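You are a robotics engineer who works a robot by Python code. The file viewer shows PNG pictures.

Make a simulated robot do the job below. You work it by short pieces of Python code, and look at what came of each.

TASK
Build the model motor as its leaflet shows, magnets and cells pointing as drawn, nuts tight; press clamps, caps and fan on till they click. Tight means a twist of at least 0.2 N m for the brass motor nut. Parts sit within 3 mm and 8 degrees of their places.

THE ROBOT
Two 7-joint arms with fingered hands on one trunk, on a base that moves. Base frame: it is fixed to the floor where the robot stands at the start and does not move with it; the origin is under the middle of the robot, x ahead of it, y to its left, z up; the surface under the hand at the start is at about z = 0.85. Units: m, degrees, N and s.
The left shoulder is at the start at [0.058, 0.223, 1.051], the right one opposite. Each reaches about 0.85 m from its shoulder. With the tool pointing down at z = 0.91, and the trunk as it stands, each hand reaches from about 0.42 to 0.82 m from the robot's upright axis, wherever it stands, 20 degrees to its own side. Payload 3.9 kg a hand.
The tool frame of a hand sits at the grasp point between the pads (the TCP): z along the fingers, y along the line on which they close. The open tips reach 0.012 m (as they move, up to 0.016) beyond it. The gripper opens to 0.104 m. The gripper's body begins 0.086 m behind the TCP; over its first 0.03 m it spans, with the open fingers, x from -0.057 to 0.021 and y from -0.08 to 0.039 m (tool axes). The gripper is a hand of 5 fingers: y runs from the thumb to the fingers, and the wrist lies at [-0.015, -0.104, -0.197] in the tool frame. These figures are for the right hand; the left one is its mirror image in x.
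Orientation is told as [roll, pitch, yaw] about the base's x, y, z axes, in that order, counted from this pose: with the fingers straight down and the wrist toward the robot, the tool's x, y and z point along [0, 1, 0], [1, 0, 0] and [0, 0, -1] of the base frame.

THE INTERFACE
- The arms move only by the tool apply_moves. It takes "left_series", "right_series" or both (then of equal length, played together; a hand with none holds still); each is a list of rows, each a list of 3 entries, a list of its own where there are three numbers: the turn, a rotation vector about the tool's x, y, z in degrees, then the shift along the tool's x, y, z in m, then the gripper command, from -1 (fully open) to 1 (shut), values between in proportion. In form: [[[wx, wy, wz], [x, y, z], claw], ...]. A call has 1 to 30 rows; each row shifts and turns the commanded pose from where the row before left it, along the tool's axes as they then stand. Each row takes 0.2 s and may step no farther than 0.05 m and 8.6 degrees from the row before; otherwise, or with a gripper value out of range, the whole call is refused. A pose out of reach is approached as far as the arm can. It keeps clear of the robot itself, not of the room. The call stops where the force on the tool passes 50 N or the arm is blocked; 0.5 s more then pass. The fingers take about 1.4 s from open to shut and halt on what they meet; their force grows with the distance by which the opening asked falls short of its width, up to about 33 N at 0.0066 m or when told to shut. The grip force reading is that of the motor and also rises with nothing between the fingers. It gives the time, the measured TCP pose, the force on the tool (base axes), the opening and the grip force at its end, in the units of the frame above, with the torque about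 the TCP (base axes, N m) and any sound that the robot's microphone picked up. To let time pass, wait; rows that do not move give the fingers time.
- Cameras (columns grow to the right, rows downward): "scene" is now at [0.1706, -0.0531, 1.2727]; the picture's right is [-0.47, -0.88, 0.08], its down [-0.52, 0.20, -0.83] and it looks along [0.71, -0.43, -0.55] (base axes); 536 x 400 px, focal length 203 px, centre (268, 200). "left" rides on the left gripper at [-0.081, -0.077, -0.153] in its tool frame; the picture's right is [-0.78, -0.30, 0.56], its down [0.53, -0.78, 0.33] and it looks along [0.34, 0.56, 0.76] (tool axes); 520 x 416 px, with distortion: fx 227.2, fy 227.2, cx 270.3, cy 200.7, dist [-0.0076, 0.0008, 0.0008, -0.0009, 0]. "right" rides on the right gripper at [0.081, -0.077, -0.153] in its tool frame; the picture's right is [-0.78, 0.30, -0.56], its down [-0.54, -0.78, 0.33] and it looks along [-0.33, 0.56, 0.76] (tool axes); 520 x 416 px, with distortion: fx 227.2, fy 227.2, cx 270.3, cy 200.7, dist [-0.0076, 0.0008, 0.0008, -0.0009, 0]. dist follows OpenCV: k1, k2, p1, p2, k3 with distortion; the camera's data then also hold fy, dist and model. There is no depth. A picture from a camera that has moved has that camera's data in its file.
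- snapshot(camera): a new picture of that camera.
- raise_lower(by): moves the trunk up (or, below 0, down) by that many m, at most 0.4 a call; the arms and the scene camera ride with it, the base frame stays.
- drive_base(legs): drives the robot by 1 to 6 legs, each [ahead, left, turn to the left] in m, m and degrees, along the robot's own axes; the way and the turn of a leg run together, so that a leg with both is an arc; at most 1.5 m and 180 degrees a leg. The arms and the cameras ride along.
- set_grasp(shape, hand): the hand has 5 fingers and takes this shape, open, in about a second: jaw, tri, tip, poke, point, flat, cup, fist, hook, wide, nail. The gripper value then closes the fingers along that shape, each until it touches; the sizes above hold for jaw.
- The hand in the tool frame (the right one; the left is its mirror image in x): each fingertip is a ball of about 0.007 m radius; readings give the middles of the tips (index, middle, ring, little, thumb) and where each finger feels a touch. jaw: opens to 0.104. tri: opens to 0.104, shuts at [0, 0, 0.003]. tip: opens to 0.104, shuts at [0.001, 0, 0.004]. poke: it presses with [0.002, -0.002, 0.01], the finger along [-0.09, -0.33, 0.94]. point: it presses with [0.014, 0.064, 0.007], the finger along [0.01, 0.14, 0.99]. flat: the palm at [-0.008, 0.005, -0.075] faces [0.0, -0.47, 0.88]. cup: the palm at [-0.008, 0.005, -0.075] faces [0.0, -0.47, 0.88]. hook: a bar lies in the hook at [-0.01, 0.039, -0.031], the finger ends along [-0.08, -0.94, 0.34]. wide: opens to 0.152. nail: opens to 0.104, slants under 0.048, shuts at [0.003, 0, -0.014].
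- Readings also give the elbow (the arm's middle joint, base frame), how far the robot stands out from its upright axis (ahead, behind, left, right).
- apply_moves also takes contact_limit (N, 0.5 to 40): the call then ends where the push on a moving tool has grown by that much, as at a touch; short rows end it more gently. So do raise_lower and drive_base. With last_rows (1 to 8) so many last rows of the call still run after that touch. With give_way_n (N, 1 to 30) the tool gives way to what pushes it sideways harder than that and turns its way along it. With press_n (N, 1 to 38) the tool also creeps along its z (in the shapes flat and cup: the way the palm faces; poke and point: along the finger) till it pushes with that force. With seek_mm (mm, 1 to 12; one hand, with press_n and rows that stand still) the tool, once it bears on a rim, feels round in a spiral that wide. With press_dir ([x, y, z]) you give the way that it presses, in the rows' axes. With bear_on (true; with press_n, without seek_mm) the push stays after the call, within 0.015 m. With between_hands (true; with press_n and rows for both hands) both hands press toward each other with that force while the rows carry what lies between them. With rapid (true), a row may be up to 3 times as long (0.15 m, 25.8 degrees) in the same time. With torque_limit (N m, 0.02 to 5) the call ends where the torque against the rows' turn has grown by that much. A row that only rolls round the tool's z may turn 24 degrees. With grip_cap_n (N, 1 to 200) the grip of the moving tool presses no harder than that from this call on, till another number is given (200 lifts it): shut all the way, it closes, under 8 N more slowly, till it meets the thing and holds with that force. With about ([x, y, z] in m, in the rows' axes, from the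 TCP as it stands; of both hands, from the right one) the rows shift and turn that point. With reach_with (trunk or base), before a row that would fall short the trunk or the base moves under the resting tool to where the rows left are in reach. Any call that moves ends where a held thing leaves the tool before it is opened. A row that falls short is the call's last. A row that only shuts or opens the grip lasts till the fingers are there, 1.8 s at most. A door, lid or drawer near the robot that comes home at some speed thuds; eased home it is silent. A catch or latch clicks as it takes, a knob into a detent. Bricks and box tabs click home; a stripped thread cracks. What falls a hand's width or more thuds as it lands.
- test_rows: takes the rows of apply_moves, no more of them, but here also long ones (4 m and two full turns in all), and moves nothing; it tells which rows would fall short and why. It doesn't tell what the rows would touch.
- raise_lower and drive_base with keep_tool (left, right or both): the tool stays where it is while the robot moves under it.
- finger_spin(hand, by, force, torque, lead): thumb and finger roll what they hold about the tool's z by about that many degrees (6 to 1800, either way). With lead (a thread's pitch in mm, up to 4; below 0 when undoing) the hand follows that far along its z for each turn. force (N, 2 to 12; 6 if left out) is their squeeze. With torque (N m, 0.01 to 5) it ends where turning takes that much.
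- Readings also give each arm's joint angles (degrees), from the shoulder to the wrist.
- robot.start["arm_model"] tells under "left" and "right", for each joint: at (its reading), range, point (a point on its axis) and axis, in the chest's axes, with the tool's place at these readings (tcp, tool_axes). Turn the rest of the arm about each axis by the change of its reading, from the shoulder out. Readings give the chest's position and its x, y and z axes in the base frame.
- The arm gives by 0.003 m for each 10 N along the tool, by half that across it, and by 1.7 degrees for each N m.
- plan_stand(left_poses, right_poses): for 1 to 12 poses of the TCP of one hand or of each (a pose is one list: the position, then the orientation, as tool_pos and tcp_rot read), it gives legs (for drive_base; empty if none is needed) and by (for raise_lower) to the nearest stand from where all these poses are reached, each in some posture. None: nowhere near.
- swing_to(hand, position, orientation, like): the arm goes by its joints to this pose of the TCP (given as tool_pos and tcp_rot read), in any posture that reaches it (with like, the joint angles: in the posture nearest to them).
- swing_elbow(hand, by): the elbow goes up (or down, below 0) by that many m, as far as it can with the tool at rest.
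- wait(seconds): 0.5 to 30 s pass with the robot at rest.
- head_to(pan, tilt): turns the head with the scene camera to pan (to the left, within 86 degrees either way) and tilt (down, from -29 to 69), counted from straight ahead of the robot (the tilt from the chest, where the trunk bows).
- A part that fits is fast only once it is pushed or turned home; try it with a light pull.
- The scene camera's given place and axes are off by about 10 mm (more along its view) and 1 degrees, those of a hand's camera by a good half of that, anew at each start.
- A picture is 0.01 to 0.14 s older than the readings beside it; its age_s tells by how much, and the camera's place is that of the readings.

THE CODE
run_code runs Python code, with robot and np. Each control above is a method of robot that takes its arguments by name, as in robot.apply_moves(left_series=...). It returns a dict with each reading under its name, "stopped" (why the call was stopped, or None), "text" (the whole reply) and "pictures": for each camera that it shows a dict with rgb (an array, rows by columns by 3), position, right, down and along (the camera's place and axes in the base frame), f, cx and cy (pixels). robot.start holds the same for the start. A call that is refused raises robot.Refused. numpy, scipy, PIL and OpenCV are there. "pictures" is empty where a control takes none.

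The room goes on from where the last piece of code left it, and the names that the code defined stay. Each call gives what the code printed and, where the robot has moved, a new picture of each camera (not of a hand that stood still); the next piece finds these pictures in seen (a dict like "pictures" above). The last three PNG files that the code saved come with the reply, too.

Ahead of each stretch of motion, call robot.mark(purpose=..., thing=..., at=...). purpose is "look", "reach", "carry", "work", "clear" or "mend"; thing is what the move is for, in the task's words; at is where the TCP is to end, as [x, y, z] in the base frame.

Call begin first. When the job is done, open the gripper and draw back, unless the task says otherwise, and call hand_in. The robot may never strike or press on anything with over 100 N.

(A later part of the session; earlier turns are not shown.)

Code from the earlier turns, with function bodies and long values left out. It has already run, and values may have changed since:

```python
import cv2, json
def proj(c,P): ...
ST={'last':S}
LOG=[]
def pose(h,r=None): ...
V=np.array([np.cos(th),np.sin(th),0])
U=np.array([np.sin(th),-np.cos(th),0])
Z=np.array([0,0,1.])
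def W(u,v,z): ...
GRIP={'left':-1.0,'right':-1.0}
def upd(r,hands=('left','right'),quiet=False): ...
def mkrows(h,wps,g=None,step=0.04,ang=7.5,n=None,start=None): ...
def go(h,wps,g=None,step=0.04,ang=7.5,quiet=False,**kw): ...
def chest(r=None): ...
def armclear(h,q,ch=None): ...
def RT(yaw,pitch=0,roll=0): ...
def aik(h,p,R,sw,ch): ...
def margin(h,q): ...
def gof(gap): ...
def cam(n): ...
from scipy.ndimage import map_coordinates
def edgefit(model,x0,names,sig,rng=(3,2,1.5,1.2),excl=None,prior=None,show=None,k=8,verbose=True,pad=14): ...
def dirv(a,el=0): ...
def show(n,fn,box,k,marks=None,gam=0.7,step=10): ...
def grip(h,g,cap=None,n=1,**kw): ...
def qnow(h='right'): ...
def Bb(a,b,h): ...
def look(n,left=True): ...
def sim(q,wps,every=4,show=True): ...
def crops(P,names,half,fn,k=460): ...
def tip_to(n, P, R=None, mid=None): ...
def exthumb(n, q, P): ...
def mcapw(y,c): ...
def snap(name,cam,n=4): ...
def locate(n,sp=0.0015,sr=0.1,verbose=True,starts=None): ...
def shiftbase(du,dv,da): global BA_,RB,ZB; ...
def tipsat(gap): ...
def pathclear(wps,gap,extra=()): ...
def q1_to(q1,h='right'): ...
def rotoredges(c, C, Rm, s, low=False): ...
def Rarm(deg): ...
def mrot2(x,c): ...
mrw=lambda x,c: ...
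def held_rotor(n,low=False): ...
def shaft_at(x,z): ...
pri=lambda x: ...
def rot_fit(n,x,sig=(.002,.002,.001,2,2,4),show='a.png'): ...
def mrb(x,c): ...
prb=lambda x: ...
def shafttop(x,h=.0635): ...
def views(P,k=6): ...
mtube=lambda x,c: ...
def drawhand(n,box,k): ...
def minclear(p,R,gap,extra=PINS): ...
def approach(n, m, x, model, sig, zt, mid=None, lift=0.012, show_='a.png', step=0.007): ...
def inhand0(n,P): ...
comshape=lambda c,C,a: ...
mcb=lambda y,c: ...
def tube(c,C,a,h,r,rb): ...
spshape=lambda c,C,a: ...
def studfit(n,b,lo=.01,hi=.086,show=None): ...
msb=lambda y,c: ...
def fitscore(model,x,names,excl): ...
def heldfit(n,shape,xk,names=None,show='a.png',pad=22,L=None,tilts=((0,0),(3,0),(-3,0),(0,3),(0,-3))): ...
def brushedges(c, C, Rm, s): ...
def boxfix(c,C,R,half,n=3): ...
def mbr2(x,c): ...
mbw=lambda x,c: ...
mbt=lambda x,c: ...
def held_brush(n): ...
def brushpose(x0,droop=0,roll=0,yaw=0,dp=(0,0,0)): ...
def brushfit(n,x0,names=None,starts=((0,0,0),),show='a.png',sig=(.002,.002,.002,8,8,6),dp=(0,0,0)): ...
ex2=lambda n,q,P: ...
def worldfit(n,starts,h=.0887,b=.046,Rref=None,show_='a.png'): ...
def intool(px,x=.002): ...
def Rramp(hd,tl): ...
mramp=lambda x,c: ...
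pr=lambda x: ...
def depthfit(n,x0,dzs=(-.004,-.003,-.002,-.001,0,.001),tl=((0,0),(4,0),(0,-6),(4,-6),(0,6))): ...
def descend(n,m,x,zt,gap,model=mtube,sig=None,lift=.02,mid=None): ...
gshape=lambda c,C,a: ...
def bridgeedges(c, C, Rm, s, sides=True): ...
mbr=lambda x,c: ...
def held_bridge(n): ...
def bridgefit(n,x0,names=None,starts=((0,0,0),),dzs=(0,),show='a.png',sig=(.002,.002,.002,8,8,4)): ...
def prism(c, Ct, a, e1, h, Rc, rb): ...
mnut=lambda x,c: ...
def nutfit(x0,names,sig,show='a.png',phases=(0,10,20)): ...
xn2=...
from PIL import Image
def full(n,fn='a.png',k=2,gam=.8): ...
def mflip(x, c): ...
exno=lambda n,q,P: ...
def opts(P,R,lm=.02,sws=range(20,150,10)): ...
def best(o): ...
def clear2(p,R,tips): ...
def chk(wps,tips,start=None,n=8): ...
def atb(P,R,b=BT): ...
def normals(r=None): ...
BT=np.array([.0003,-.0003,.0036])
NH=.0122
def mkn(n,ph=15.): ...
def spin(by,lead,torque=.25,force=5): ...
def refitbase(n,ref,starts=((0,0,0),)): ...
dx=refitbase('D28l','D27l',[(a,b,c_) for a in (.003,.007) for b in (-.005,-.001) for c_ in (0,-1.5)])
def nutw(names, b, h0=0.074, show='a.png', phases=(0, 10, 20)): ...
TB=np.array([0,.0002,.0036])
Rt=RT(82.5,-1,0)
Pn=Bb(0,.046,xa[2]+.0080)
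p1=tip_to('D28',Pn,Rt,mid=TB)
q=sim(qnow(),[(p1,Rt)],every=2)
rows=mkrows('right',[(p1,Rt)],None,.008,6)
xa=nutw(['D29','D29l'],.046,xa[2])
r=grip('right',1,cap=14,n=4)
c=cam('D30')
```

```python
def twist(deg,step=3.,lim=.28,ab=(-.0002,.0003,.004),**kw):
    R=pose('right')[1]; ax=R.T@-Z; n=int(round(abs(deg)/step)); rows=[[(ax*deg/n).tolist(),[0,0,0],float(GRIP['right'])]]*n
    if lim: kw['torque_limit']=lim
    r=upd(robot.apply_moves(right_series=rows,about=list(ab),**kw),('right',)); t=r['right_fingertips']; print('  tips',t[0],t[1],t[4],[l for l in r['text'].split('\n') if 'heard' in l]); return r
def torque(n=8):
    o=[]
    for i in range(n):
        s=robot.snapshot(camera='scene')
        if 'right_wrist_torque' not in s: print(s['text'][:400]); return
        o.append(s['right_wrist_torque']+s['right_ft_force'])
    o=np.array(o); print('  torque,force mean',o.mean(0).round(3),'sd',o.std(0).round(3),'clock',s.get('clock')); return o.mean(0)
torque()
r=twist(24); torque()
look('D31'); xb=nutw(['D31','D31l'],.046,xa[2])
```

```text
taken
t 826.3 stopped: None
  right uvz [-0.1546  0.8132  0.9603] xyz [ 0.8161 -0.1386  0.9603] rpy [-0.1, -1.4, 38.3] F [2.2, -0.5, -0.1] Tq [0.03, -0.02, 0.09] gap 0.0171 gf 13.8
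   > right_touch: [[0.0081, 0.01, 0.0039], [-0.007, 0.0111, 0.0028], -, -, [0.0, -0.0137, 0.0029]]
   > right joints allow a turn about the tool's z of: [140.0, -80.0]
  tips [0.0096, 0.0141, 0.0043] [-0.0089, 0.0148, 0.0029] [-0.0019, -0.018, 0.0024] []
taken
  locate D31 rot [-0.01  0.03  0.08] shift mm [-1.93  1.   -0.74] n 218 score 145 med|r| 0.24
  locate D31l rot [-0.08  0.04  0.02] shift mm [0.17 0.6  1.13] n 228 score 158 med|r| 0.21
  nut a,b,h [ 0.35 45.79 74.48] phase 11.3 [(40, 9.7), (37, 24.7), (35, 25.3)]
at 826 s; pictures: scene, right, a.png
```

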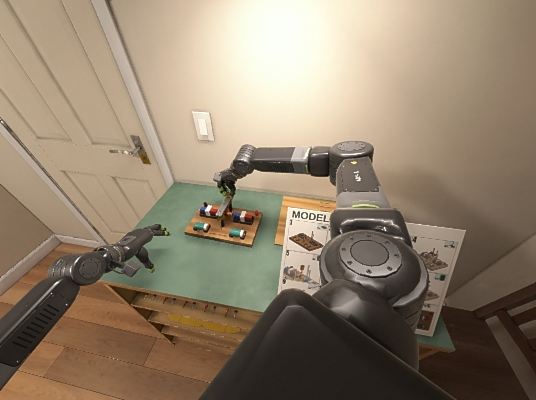

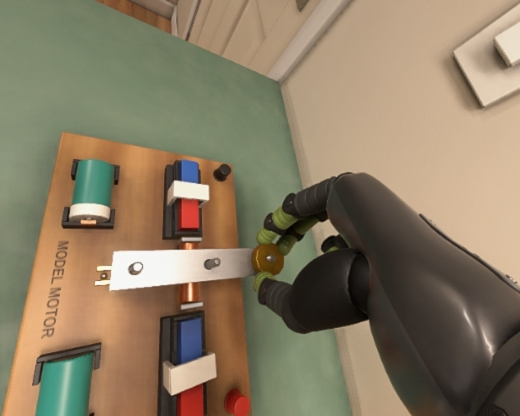

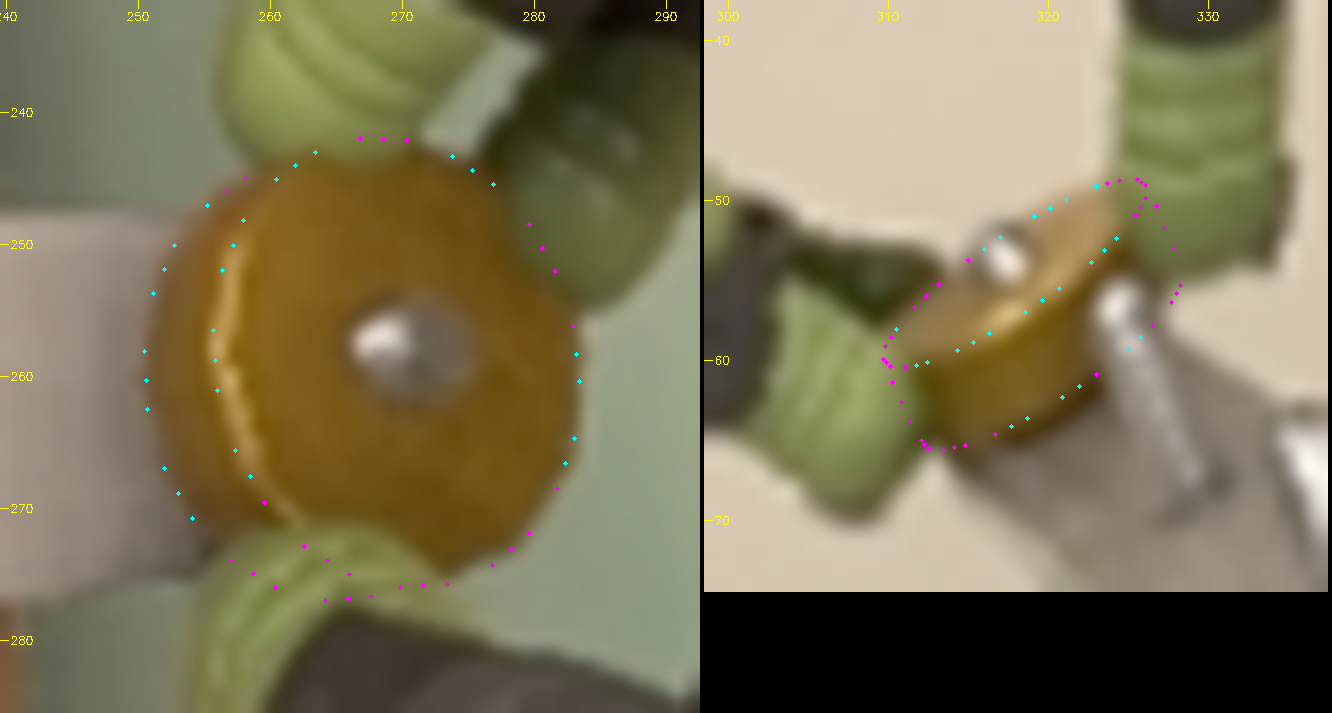

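```python
r=grip('right',1,cap=24,n=2); snap('D32','right')
r=twist(15,step=2.5,lim=.2)
look('D33'); show('D32','a.png',(235,215,310,300),10); show('D33','b.png',(235,215,310,300),10); crops(Bb(0,.046,.08),['D33l'],.035,'c.png',k=700)
```

```text
t 827.1 stopped: None
  right uvz [-0.1543  0.8136  0.9605] xyz [ 0.8164 -0.139   0.9605] rpy [-0.2, -1.4, 38.3] F [1.7, -1.2, 0.1] Tq [0.0, -0.02, 0.11] gap 0.0139 gf 24.3
   > left_mean force: [0.2, -0.12, -0.27]
   > right_mean force: [1.83, -1.15, -0.02]
   > right_touch: [[0.0093, 0.0109, 0.0042], [-0.008, 0.01, 0.0032], -, -, [0.0007, -0.0129, 0.0026]]
   > right joints allow a turn about the tool's z of: [140.0, -80.0]
  tips [[0.0107, 0.0136, 0.0048], [-0.0104, 0.0143, 0.0035], [-0.0246, -0.004, -0.0659], [-0.0371, -0.0064, -0.0697], [-0.0002, -0.0172, 0.0026]]
t 828.7 stopped: None
  right uvz [-0.1538  0.8155  0.9613] xyz [ 0.818  -0.1401  0.9613] rpy [0.1, -0.9, 23.2] F [2.8, -1.9, 0.2] Tq [0.05, -0.04, 0.03] gap 0.014 gf 24.1
   > right_touch: [[0.0061, 0.0128, 0.0057], [-0.0063, 0.0073, 0.004], -, -, [0.0061, -0.0126, 0.0031]]
   > right joints allow a turn about the tool's z of: [120.0, -90.0]
  tips [0.0061, 0.016, 0.0045] [-0.0103, 0.0106, 0.0028] [0.0061, -0.0166, 0.0033] []
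  locate D33 rot [-0.02  0.05  0.12] shift mm [-1.01  0.6  -1.11] n 225 score 153 med|r| 0.22
  locate D33l rot [-0.07  0.05  0.05] shift mm [0.27 0.27 0.09] n 223 score 149 med|r| 0.23
at 829 s; pictures: scene, right, a.png, b.png
```

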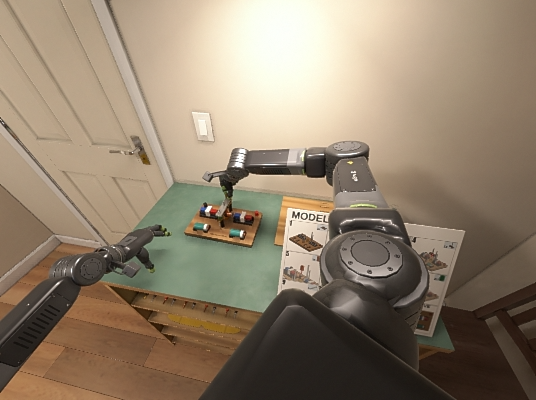

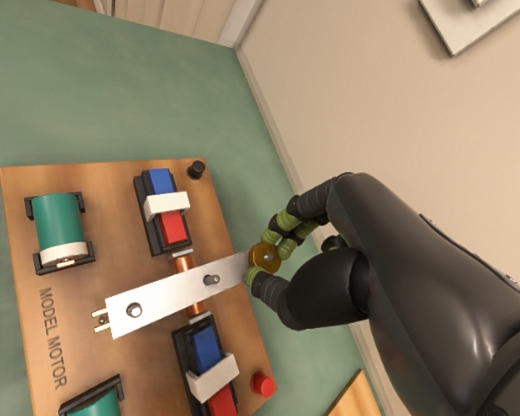

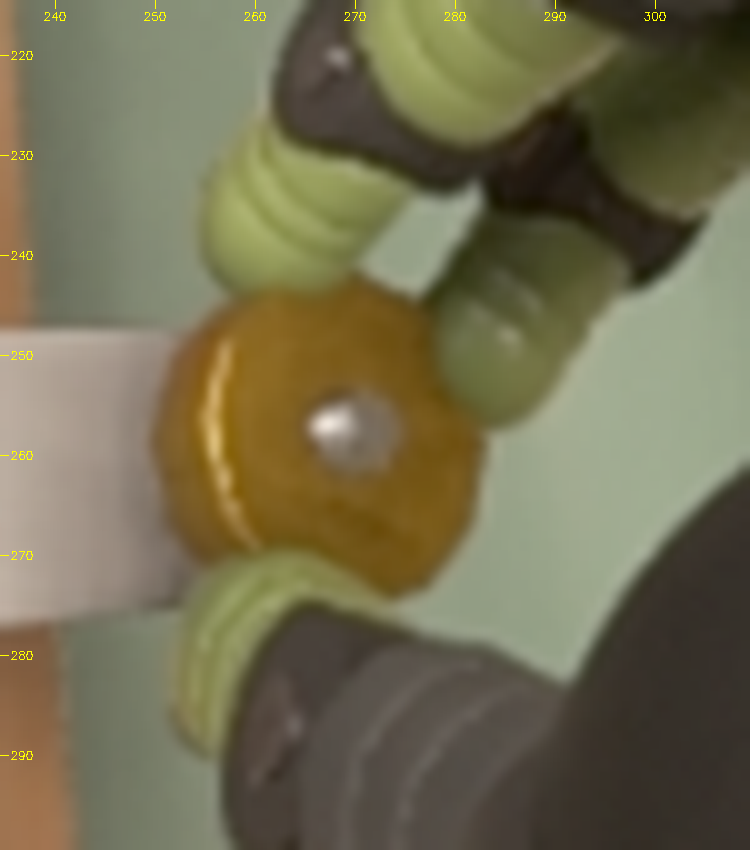

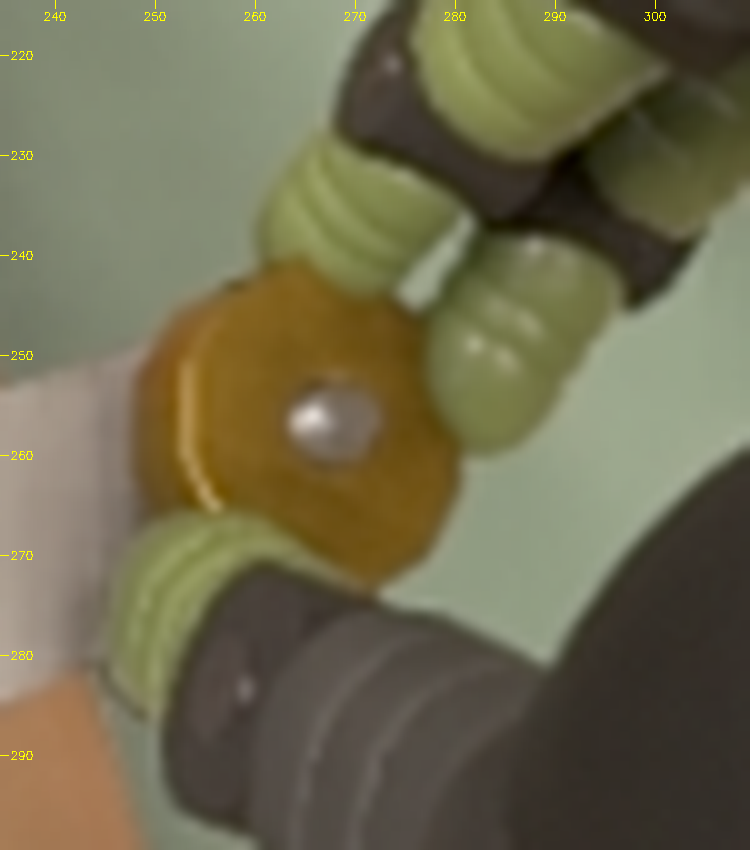

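```python
def unwarp(n,C,half=.018,k=400,gam=.8):
    c=cam(n); g=np.linspace(-half,half,k); X=(C+g[None,:,None]*U-g[:,None,None]*V).reshape(-1,3); q=proj(c,X); im=np.asarray(c['rgb'],float)
    o=np.stack([map_coordinates(im[...,ch],[q[:,1],q[:,0]],order=3,mode='nearest') for ch in range(3)],-1).reshape(k,k,3)
    o=(255*(np.clip(o,0,255)/255)**gam).astype(np.uint8).copy(); cv2.putText(o,n,(5,20),0,.6,(255,255,255),1); return o
locate('D32')
Ct=Bb(0,.046,.0869)
Image.fromarray(np.vstack([np.hstack([unwarp(n,Ct) for n in ns]) for ns in (('D28','D29','D30'),('D31','D32','D33'))])).save('a.png')
Image.fromarray(np.hstack([show(n,None,(303,42,335,74),12,step=100) for n in ('D28l','D29l','D31l','D33l')])).save('b.png')
```

```text
locate D32 rot [-0.03  0.04  0.12] shift mm [-1.9   0.9  -0.56] n 213 score 138 med|r| 0.28
at 829 s; pictures: a.png, b.png
```

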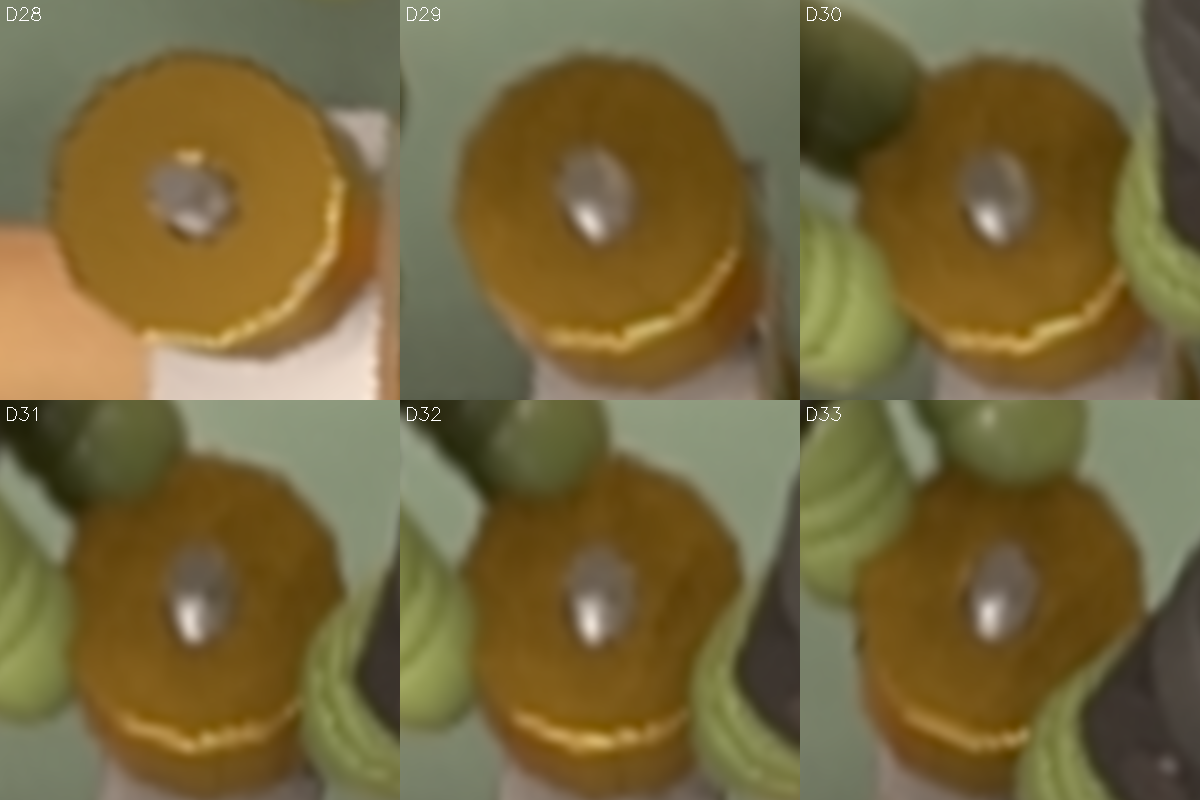

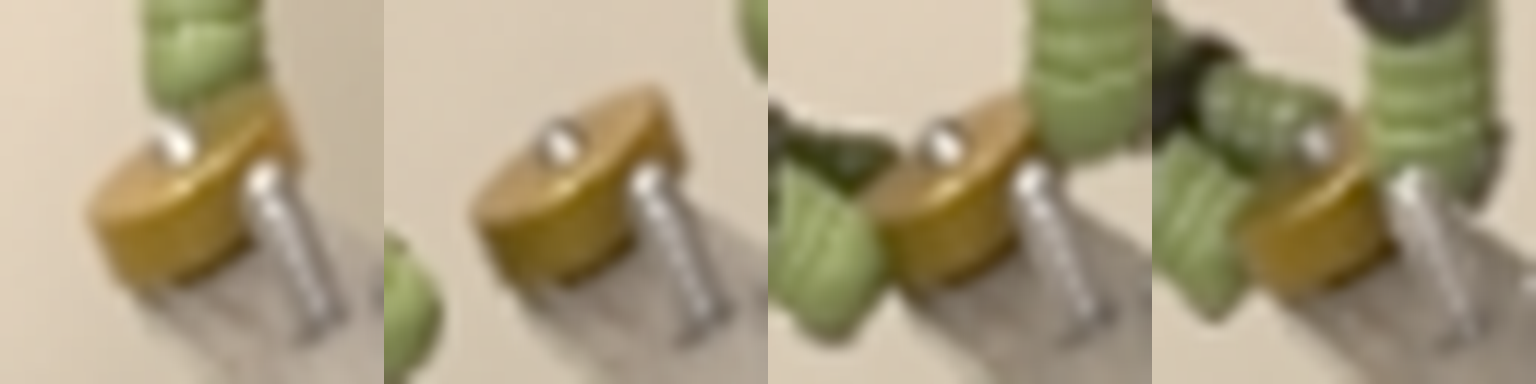

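```python
def psi(r=None):
    t=np.array((r or ST['last'])['right_fingertips']); f=(t[0]+t[1])/2-t[4]; return float(np.degrees(np.arctan2(-f[0],f[1])))
ims=[unwarp('D33',Ct)]
print('lead %.1f'%psi())
for i in range(3):
    r=twist(5,step=2.5,lim=.25,ab=(.001,0,.004)); n='D3%d'%(4+i); snap(n,'right'); locate(n,verbose=False); ims.append(unwarp(n,Ct)); print('  lead %.1f'%psi())
    if r['stopped'] or np.linalg.norm(r['right_ft_force'])>8: break
Image.fromarray(np.hstack(ims)).save('a.png')
```

```text
lead 15.3
t 829.7 stopped: None
  right uvz [-0.1549  0.8129  0.9609] xyz [ 0.8159 -0.1382  0.9609] rpy [-0.1, -0.9, 18.2] F [2.0, -1.1, 0.5] Tq [-0.02, -0.04, -0.01] gap 0.0126 gf 23.9
   > right_touch: [[0.009, 0.0097, 0.0052], [-0.0077, 0.0102, 0.003], -, -, [0.0035, -0.0126, 0.0021]]
   > right joints allow a turn about the tool's z of: [120.0, -100.0]
  tips [0.0119, 0.0122, 0.0054] [-0.0103, 0.0129, 0.0033] [0.0014, -0.0169, 0.0014] []
  lead 1.2
t 830.6 stopped: None
  right uvz [-0.1565  0.8133  0.9601] xyz [ 0.8168 -0.1368  0.9601] rpy [0.0, -0.9, 13.5] F [0.9, 0.9, 0.8] Tq [0.0, -0.01, 0.07] gap 0.013 gf 24.2
   > right_touch: [[0.0068, 0.0098, 0.0042], [-0.0074, 0.012, 0.0039], -, -, [-0.0005, -0.0123, 0.0026]]
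   > right joints allow a turn about the tool's z of: [110.0, -100.0]
  tips [0.0092, 0.012, 0.0034] [-0.0089, 0.0142, 0.0042] [-0.0009, -0.0172, 0.0023] []
  lead -2.0
t 831.4 stopped: None
  right uvz [-0.1571  0.8123  0.9606] xyz [ 0.8161 -0.1359  0.9606] rpy [-0.2, -0.7, 8.2] F [-0.2, 4.0, -0.3] Tq [0.01, -0.03, 0.16] gap 0.013 gf 24.3
   > right_touch: [[0.0067, 0.0097, 0.004], [-0.0071, 0.0135, 0.0039], -, -, [-0.0012, -0.0122, 0.0017]]
   > right joints allow a turn about the tool's z of: [100.0, -110.0]
  tips [0.0092, 0.012, 0.0034] [-0.009, 0.0166, 0.0036] [-0.0022, -0.0172, 0.0025] []
  lead -4.2
at 831 s; pictures: scene, right, a.png
```

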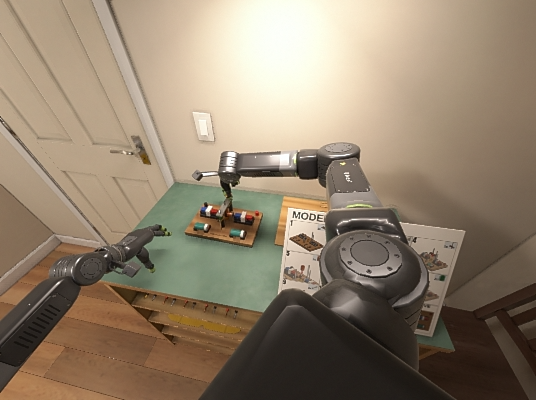

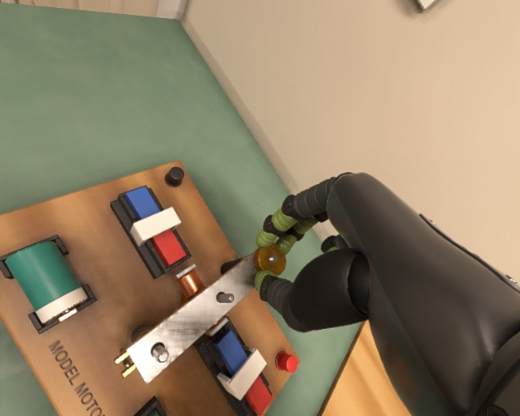

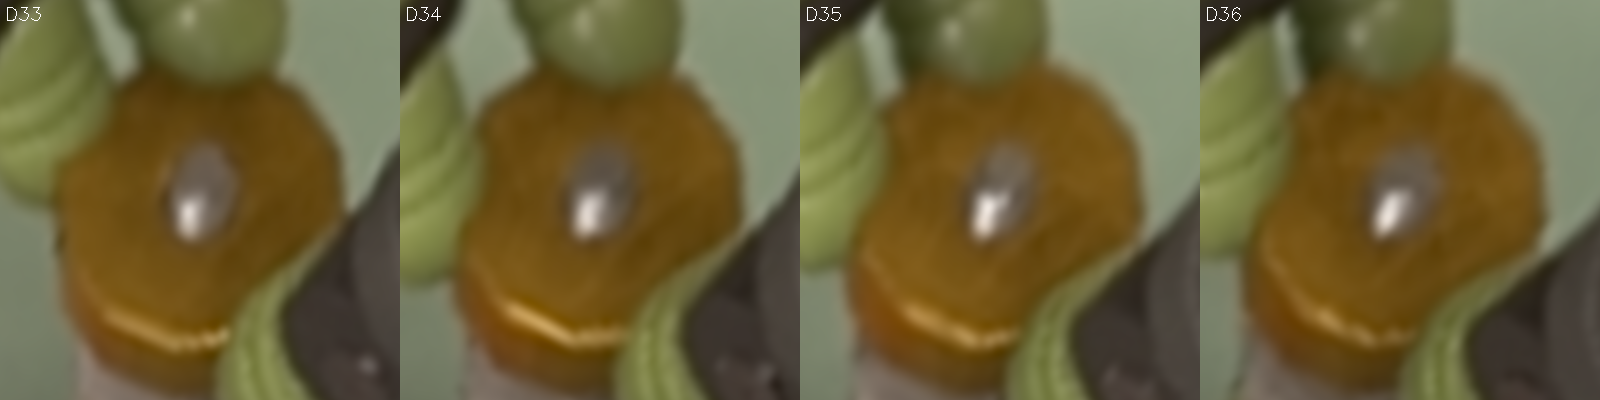

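```python
ims=[unwarp('D36',Ct)]
for i in range(3):
    tq=ST['last']['right_wrist_torque'][2]
    r=twist(4,step=2,lim=max(.06,.32-tq),ab=(-.0005,0,.004)); n='D3%d'%(7+i); snap(n,'right'); locate(n,verbose=False); ims.append(unwarp(n,Ct)); print('  lead %.1f'%psi())
    if r['stopped'] or np.linalg.norm(r['right_ft_force'])>8 or r['right_wrist_torque'][2]>.27 or r['right_wrist_torque'][2]<tq-.06: break
Image.fromarray(np.hstack(ims)).save('a.png')
```

```text
t 832.1 stopped: None
  right uvz [-0.1574  0.8119  0.9606] xyz [ 0.8158 -0.1355  0.9606] rpy [0.0, -1.1, 4.7] F [0.4, 4.1, -0.2] Tq [0.01, -0.03, 0.24] gap 0.0131 gf 23.8
   > right_touch: [[0.0067, 0.0104, 0.0041], [-0.0073, 0.0133, 0.0042], -, -, [-0.0019, -0.0115, 0.0012]]
   > right joints allow a turn about the tool's z of: [100.0, -110.0]
  tips [0.0092, 0.012, 0.0034] [-0.009, 0.0166, 0.0036] [-0.0029, -0.0166, 0.0018] []
  lead -5.5
t 832.8 stopped: None
  right uvz [-0.1574  0.812   0.9605] xyz [ 0.8159 -0.1355  0.9605] rpy [-0.2, -1.0, 1.0] F [2.7, 6.4, -0.3] Tq [0.06, -0.02, 0.28] gap 0.0131 gf 24.0
   > right_touch: [[0.0073, 0.0094, 0.0041], [-0.0078, 0.0117, 0.0034], -, -, [-0.001, -0.0119, 0.0022]]
   > right joints allow a turn about the tool's z of: [100.0, -120.0]
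  tips [0.0092, 0.012, 0.0034] [-0.0101, 0.0158, 0.0044] [-0.0011, -0.0159, 0.0019] []
  lead -1.2
at 833 s; pictures: scene, right, a.png
```

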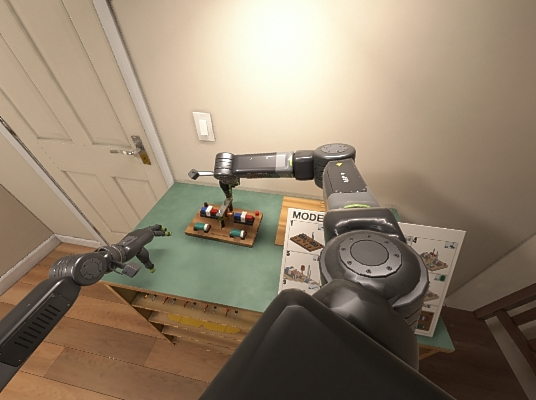

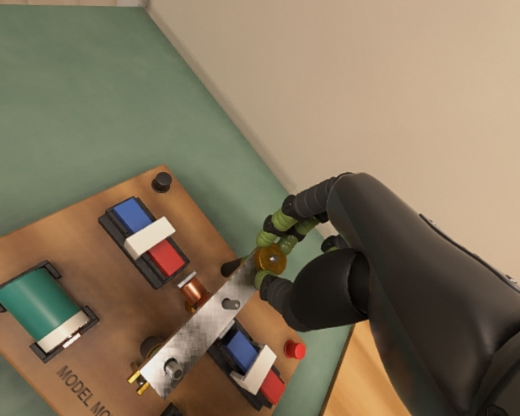

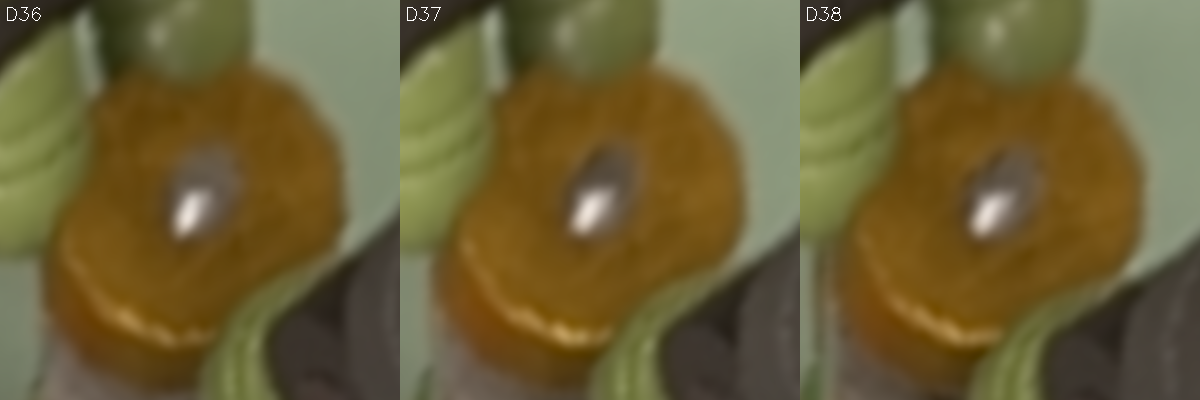

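```python
p,R=pose('right')
robot.mark(purpose='clear',thing='brass nut',at=[float(v) for v in p+Z*.04])
r=grip('right',gof(.033),cap=3.5)
r=go('right',[(p+Z*.012,R),(p+Z*.035,R)],step=.012); 
look('D40'); full('D40','b.png'); xa=nutw(['D40','D40l'],.046,xa[2]); print(qnow().round())
```

```text
t 834.8 stopped: None
  right uvz [-0.1565  0.8121  0.9609] xyz [ 0.8157 -0.1364  0.9609] rpy [-0.3, -1.0, 0.9] F [0.1, -0.3, -0.4] Tq [0.0, 0.01, 0.01] gap 0.0344 gf 0.1
   > left_mean force: [0.08, 0.23, 0.05]
   > right_mean force: [1.18, 1.75, -0.03]
   > right joints allow a turn about the tool's z of: [100.0, -120.0]
  tips [[0.0088, 0.0235, 0.0037], [-0.0091, 0.0239, 0.0036], [-0.0255, -0.006, -0.0575], [-0.0357, -0.0085, -0.0626], [0.0006, -0.0256, 0.0027]]
t 836.3 stopped: None
  right uvz [-0.1571  0.814   0.9942] xyz [ 0.8177 -0.1365  0.9942] rpy [-0.2, -0.9, 0.4] F [1.0, -0.1, 0.1] Tq [0.0, 0.01, -0.01] gap 0.0344 gf 0.1
   > right joints allow a turn about the tool's z of: [100.0, -120.0]
  locate D40 rot [0.01 0.02 0.06] shift mm [-0.7  -0.62  0.03] n 224 score 138 med|r| 0.28
  locate D40l rot [-0.06  0.04  0.05] shift mm [-0.6   0.68 -0.37] n 223 score 152 med|r| 0.17
  nut a,b,h [ 0.04 45.85 74.81] phase 10.0 [(82, 6.5), (82, 13.5), (80, 10.0)]
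[ 76.  64. -84.  89.  47. -72.  76.]
at 836 s; pictures: scene, right, b.png, a.png
```

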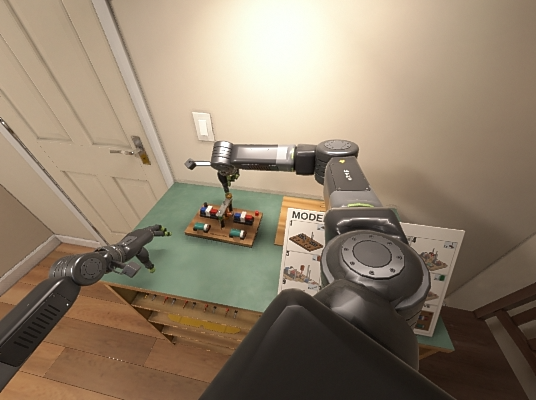

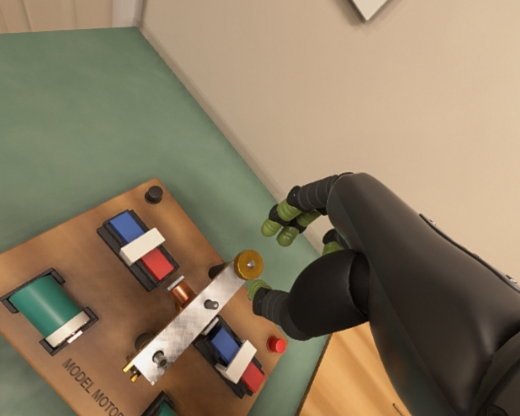

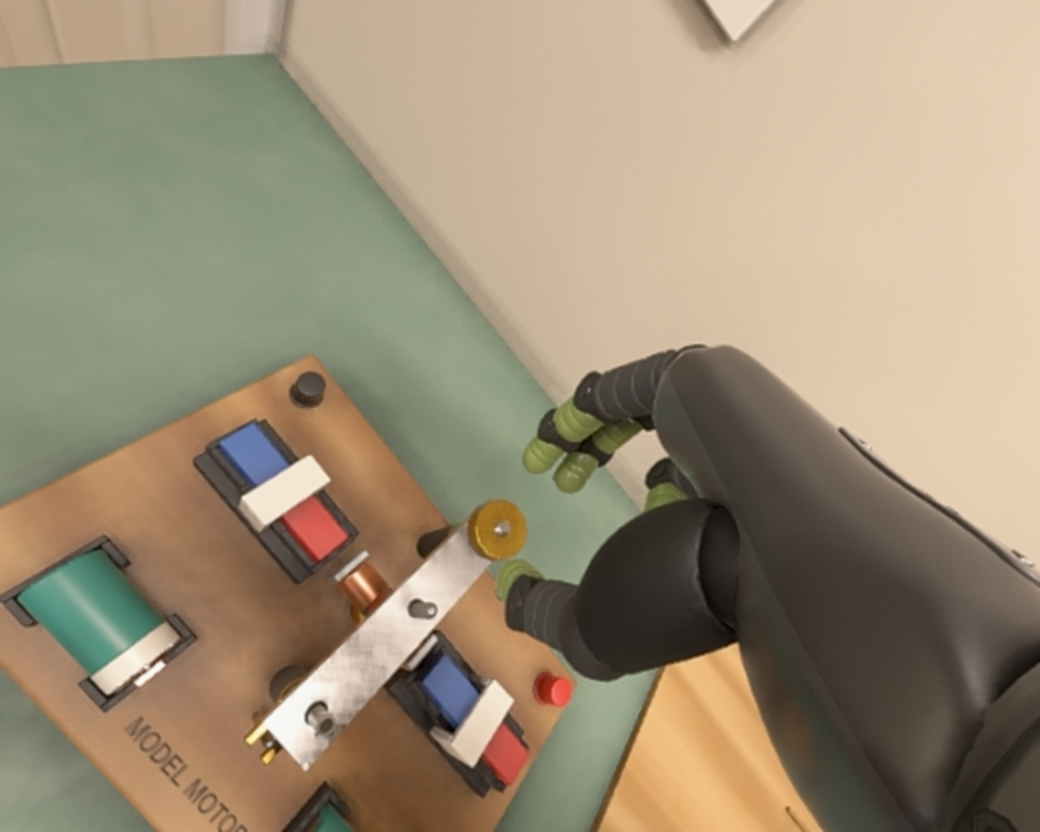

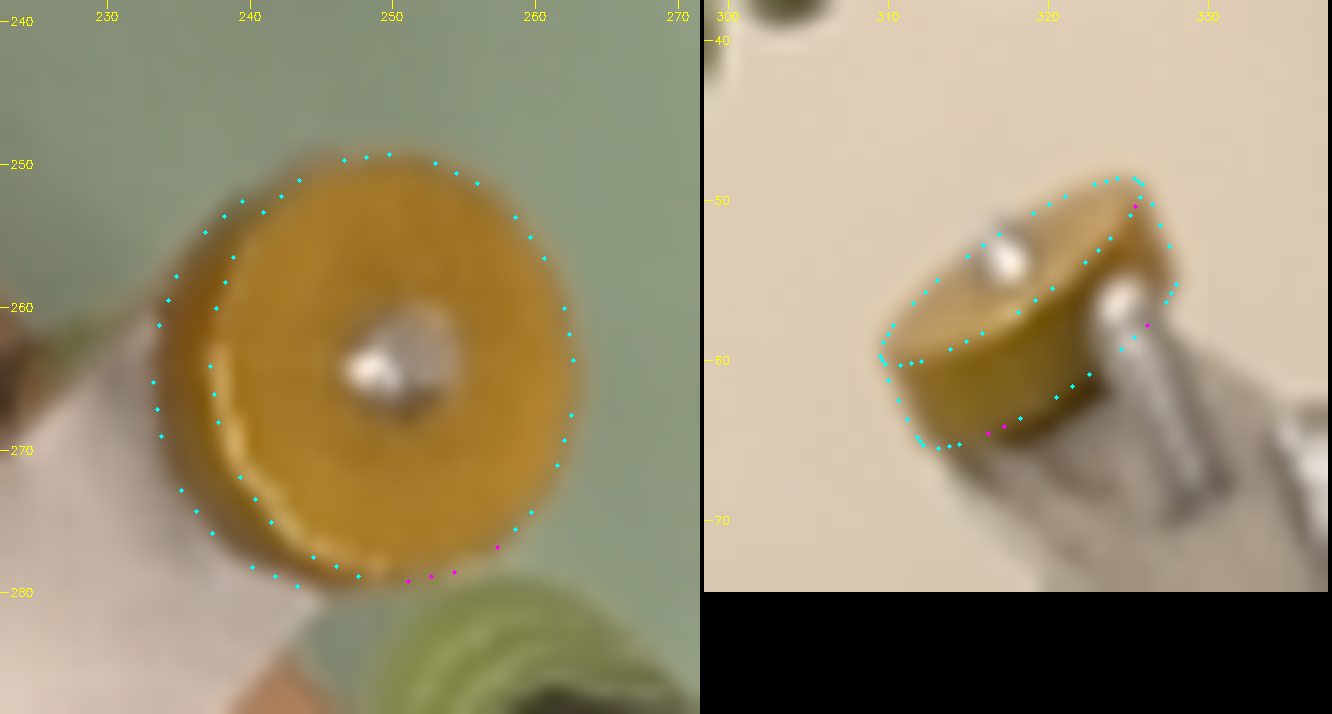

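```python
for yaw in (76.6,106.6,136.6,166.6):
  for roll in (0,6,12):
    Rp=RT(yaw,-2.5,roll); w=atb(W(xn2[0],xn2[1],.8668),Rp,BT)
    L=[]
    for sw in range(20,100,5):
        for q in aik('right',*w,sw,chest()):
            if q[2]<0 and q[5]<0 and margin('right',q)>4:
                a=armclear('right',q)
                if a>.015: L.append('%d:%s|%d'%(sw,q.round().astype(int).tolist(),1e3*a))
    print(yaw,roll,L[::2])
nv=views(W(*xn2[:3]),4); print(nv); crops(W(*xn2[:3]),nv[:3],.04,'a.png',k=600)
```

```text
76.6 0 ['20:[49, 113, -122, 88, -151, -39, -140]|19']
76.6 6 ['20:[50, 111, -123, 83, -158, -45, -130]|29']
76.6 12 []
106.6 0 ['45:[80, 115, -130, 76, 160, -59, -125]|26']
106.6 6 ['45:[82, 111, -132, 71, 158, -65, -120]|35', '55:[93, 115, -133, 71, 148, -67, -114]|20']
106.6 12 ['45:[87, 108, -136, 65, 157, -71, -116]|38', '55:[98, 112, -138, 65, 147, -74, -111]|23']
136.6 0 ['35:[65, 103, -123, 67, 159, -72, -146]|62', '45:[82, 106, -131, 67, 150, -75, -141]|48', '55:[95, 110, -135, 67, 140, -78, -136]|34', '65:[105, 113, -136, 67, 131, -82, -132]|18']
136.6 6 ['35:[64, 100, -122, 64, 157, -76, -141]|66', '45:[85, 103, -134, 64, 147, -79, -136]|54', '55:[99, 106, -139, 64, 138, -82, -131]|39', '65:[109, 110, -140, 64, 129, -86, -128]|21']
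136.6 12 ['30:[43, 95, -105, 60, 159, -79, -138]|75', '40:[81, 98, -134, 60, 150, -82, -134]|62']
166.6 0 ['25:[0, 98, -67, 66, 155, -77, -166]|87', '35:[42, 97, -100, 66, 146, -79, -161]|76', '45:[77, 99, -126, 66, 137, -83, -157]|64', '55:[98, 103, -138, 66, 128, -87, -153]|48', '65:[111, 107, -142, 66, 120, -92, -150]|29']
166.6 6 ['20:[-31, 99, -40, 66, 156, -76, -163]|93', '30:[0, 96, -62, 66, 147, -79, -158]|85', '40:[53, 95, -106, 66, 138, -83, -153]|74', '50:[91, 98, -136, 66, 129, -87, -149]|59']
166.6 12 ['20:[-45, 100, -26, 65, 153, -78, -157]|94', '30:[-26, 96, -36, 65, 144, -81, -152]|86', '40:[36, 93, -89, 65, 135, -84, -148]|74']
['Y2', 'Y3', 'Y1', 'G13']
at 836 s; pictures: a.png
```

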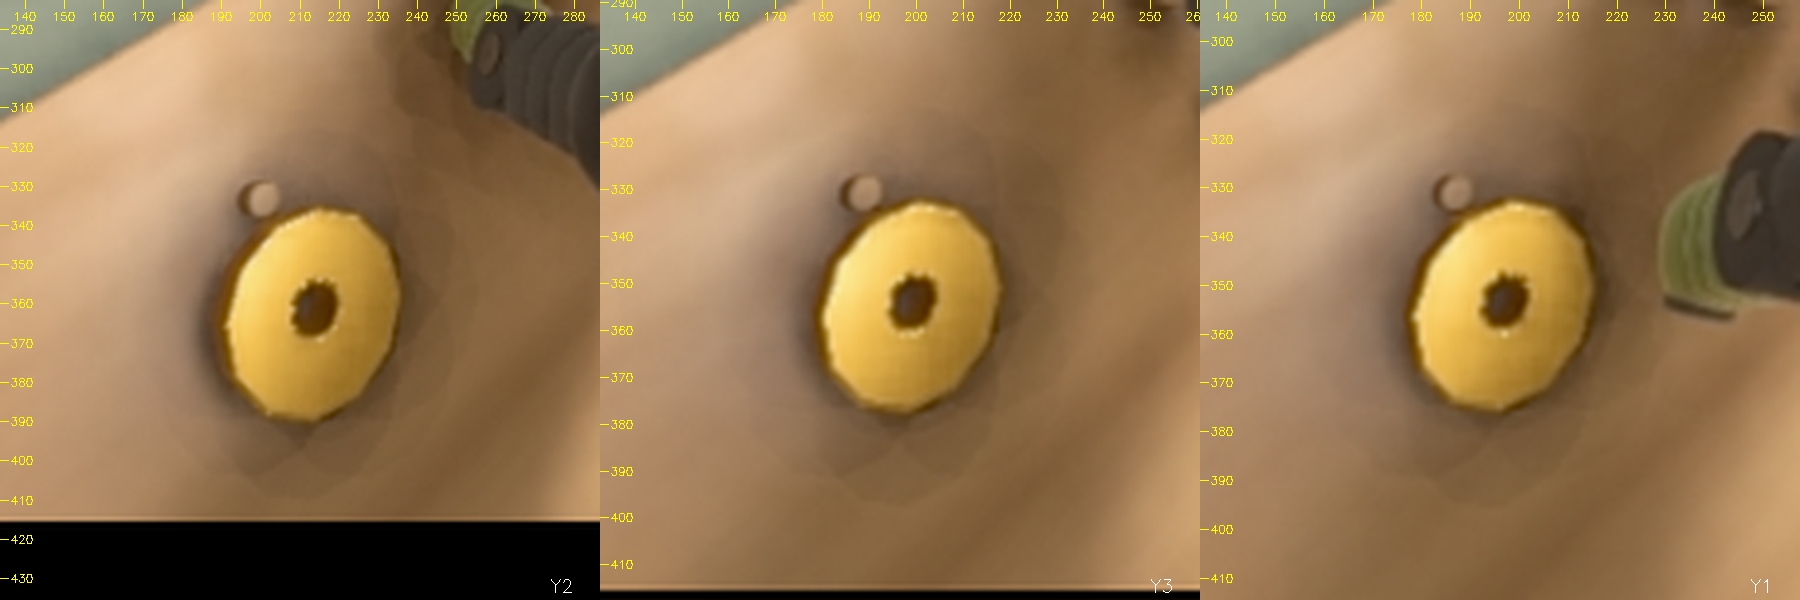

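```python
Rn2=RT(136.6,-2.5,0); hov2=atb(W(xn2[0],xn2[1],.899),Rn2,BT)
wA=[(W(-.06,.815,1.015),RT(55,-2,0)),(W(.10,.80,1.0),RT(105,-2,2)),(W(.24,.765,.95),RT(130,-2.5,2)),hov2]
q=sim(qnow(),wA,every=3); q=sim(q,[atb(W(xn2[0],xn2[1],.8668),Rn2,BT)],show=False)
Pf=Bb(0,-.046,.09); Rs=RT(90,-2.5,0)
wB=[atb(W(xn2[0],xn2[1],.885),Rn2,BT),(W(.25,.765,.92),RT(131,-2.5,0)),(W(.10,.78,.95),RT(112,-2.5,0)),(W(-.04,.745,.985),RT(96,-2.5,0)),(Pf+Z*.024,Rs)]
q=sim(q,wB,every=3); sim(q,[(Pf,Rs)],show=False)
```

```text
[-0.116  0.813  1.004] yaw   35 [ 75  75 -84  96  52 -60  60] sw 87 leaf 70 wall 134
   [-0.066  0.815  1.014] yaw   53 [ 75  86 -84  99  68 -46  32] sw 85 leaf 83 wall 127
   [-0.01  0.81  1.01] yaw   71 [ 74  95 -85  97  96 -39  -8] sw 81 leaf 86 wall 129
   [0.047 0.805 1.005] yaw   88 [ 75 100 -89  91 123 -47 -49] sw 78 leaf 85 wall 126
   [0.105 0.799 0.998] yaw  106 [ 77 102 -93  84 135 -61 -77] sw 76 leaf 101 wall 98
   [0.187 0.778 0.969] yaw  120 [  76  106 -101   80  140  -72 -101] sw 68 leaf 92 wall 95
   [0.266 0.758 0.935] yaw  132 [  76  109 -110   75  142  -78 -122] sw 59 leaf 77 wall 102
   [0.32  0.743 0.903] yaw  137 [  78  110 -120   71  145  -78 -136] sw 51 leaf 60 wall 116
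   err 0.0001 min leaf 60 wall 95 margin 19 end [  78  110 -120   71  145  -78 -136] sw 51
   err 0.0000 min leaf 50 wall 116 margin 14 end [  81  106 -130   67  150  -75 -141] sw 44
   [0.32  0.743 0.887] yaw  137 [  79  108 -125   69  147  -76 -139] sw 48 leaf 55 wall 116
   [0.246 0.765 0.921] yaw  131 [  78  106 -113   74  144  -74 -122] sw 58 leaf 73 wall 100
   [0.16  0.774 0.938] yaw  120 [  78  103 -107   82  142  -63 -102] sw 65 leaf 80 wall 106
   [0.074 0.774 0.956] yaw  109 [  77   99 -101   88  136  -52  -80] sw 71 leaf 74 wall 124
   [-0.009  0.753  0.977] yaw  100 [ 77  93 -95  97 120 -42 -51] sw 77 leaf 39 wall 161
   [-0.095  0.735  0.986] yaw   93 [ 79  83 -92  97 102 -39 -24] sw 81 leaf 80 wall 190
   [-0.159  0.722  0.987] yaw   90 [ 80  73 -93  94  93 -39 -10] sw 83 leaf 74 wall 208
   err 0.0001 min leaf 39 wall 100 margin 17 end [ 80  73 -93  94  93 -39 -10] sw 83
   err 0.0001 min leaf 69 wall 208 margin 51 end [ 78  72 -94  92  93 -36 -11] sw 81
at 836 s; pictures: none, as the robot has not moved
```

```python
robot.mark(purpose='reach',thing='second brass nut',at=[float(v) for v in hov2[0]])
r=upd(robot.set_grasp(shape='tip',hand='right'),('right',),quiet=True); GRIP['right']=-1
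rows=mkrows('right',wA,None,.035,7); print(len(rows))
for row in rows[-5:]: row[2]=gof(.046)
GRIP['right']=gof(.046); r=upd(robot.apply_moves(right_series=rows),('right',)); q=qnow(); print(q.round(),armclear('right',q))
snap('E1','right'); full('E1','b.png')
y1=nutfit(xn2,['E1'],[.003,.003,.0005,.0002,.0001,10,.0002])
```

```text
21
t 842.7 stopped: None
  right uvz [0.3214 0.7423 0.904 ] xyz [ 0.5837 -0.56    0.904 ] rpy [0.2, -2.6, 116.0] F [1.0, 0.7, -0.2] Tq [0.03, 0.02, -0.04] gap 0.0465 gf 0.0
   > right joints allow a turn about the tool's z of: [130.0, -70.0]
[  80.  111. -120.   72.  143.  -78. -134.] 0.05705674148707551
[(49, np.float64(1.3)), (48, np.float64(0.8)), (48, np.float64(29.6))]
fit [ 0.3196  0.743   0.8701  0.0085  0.0136 -0.2412  0.0034] +- [0.0006 0.0001 0.0009 0.0003 0.0001 4.3628 0.0002] n [66]
at 843 s; pictures: scene, right, b.png, a.png
```

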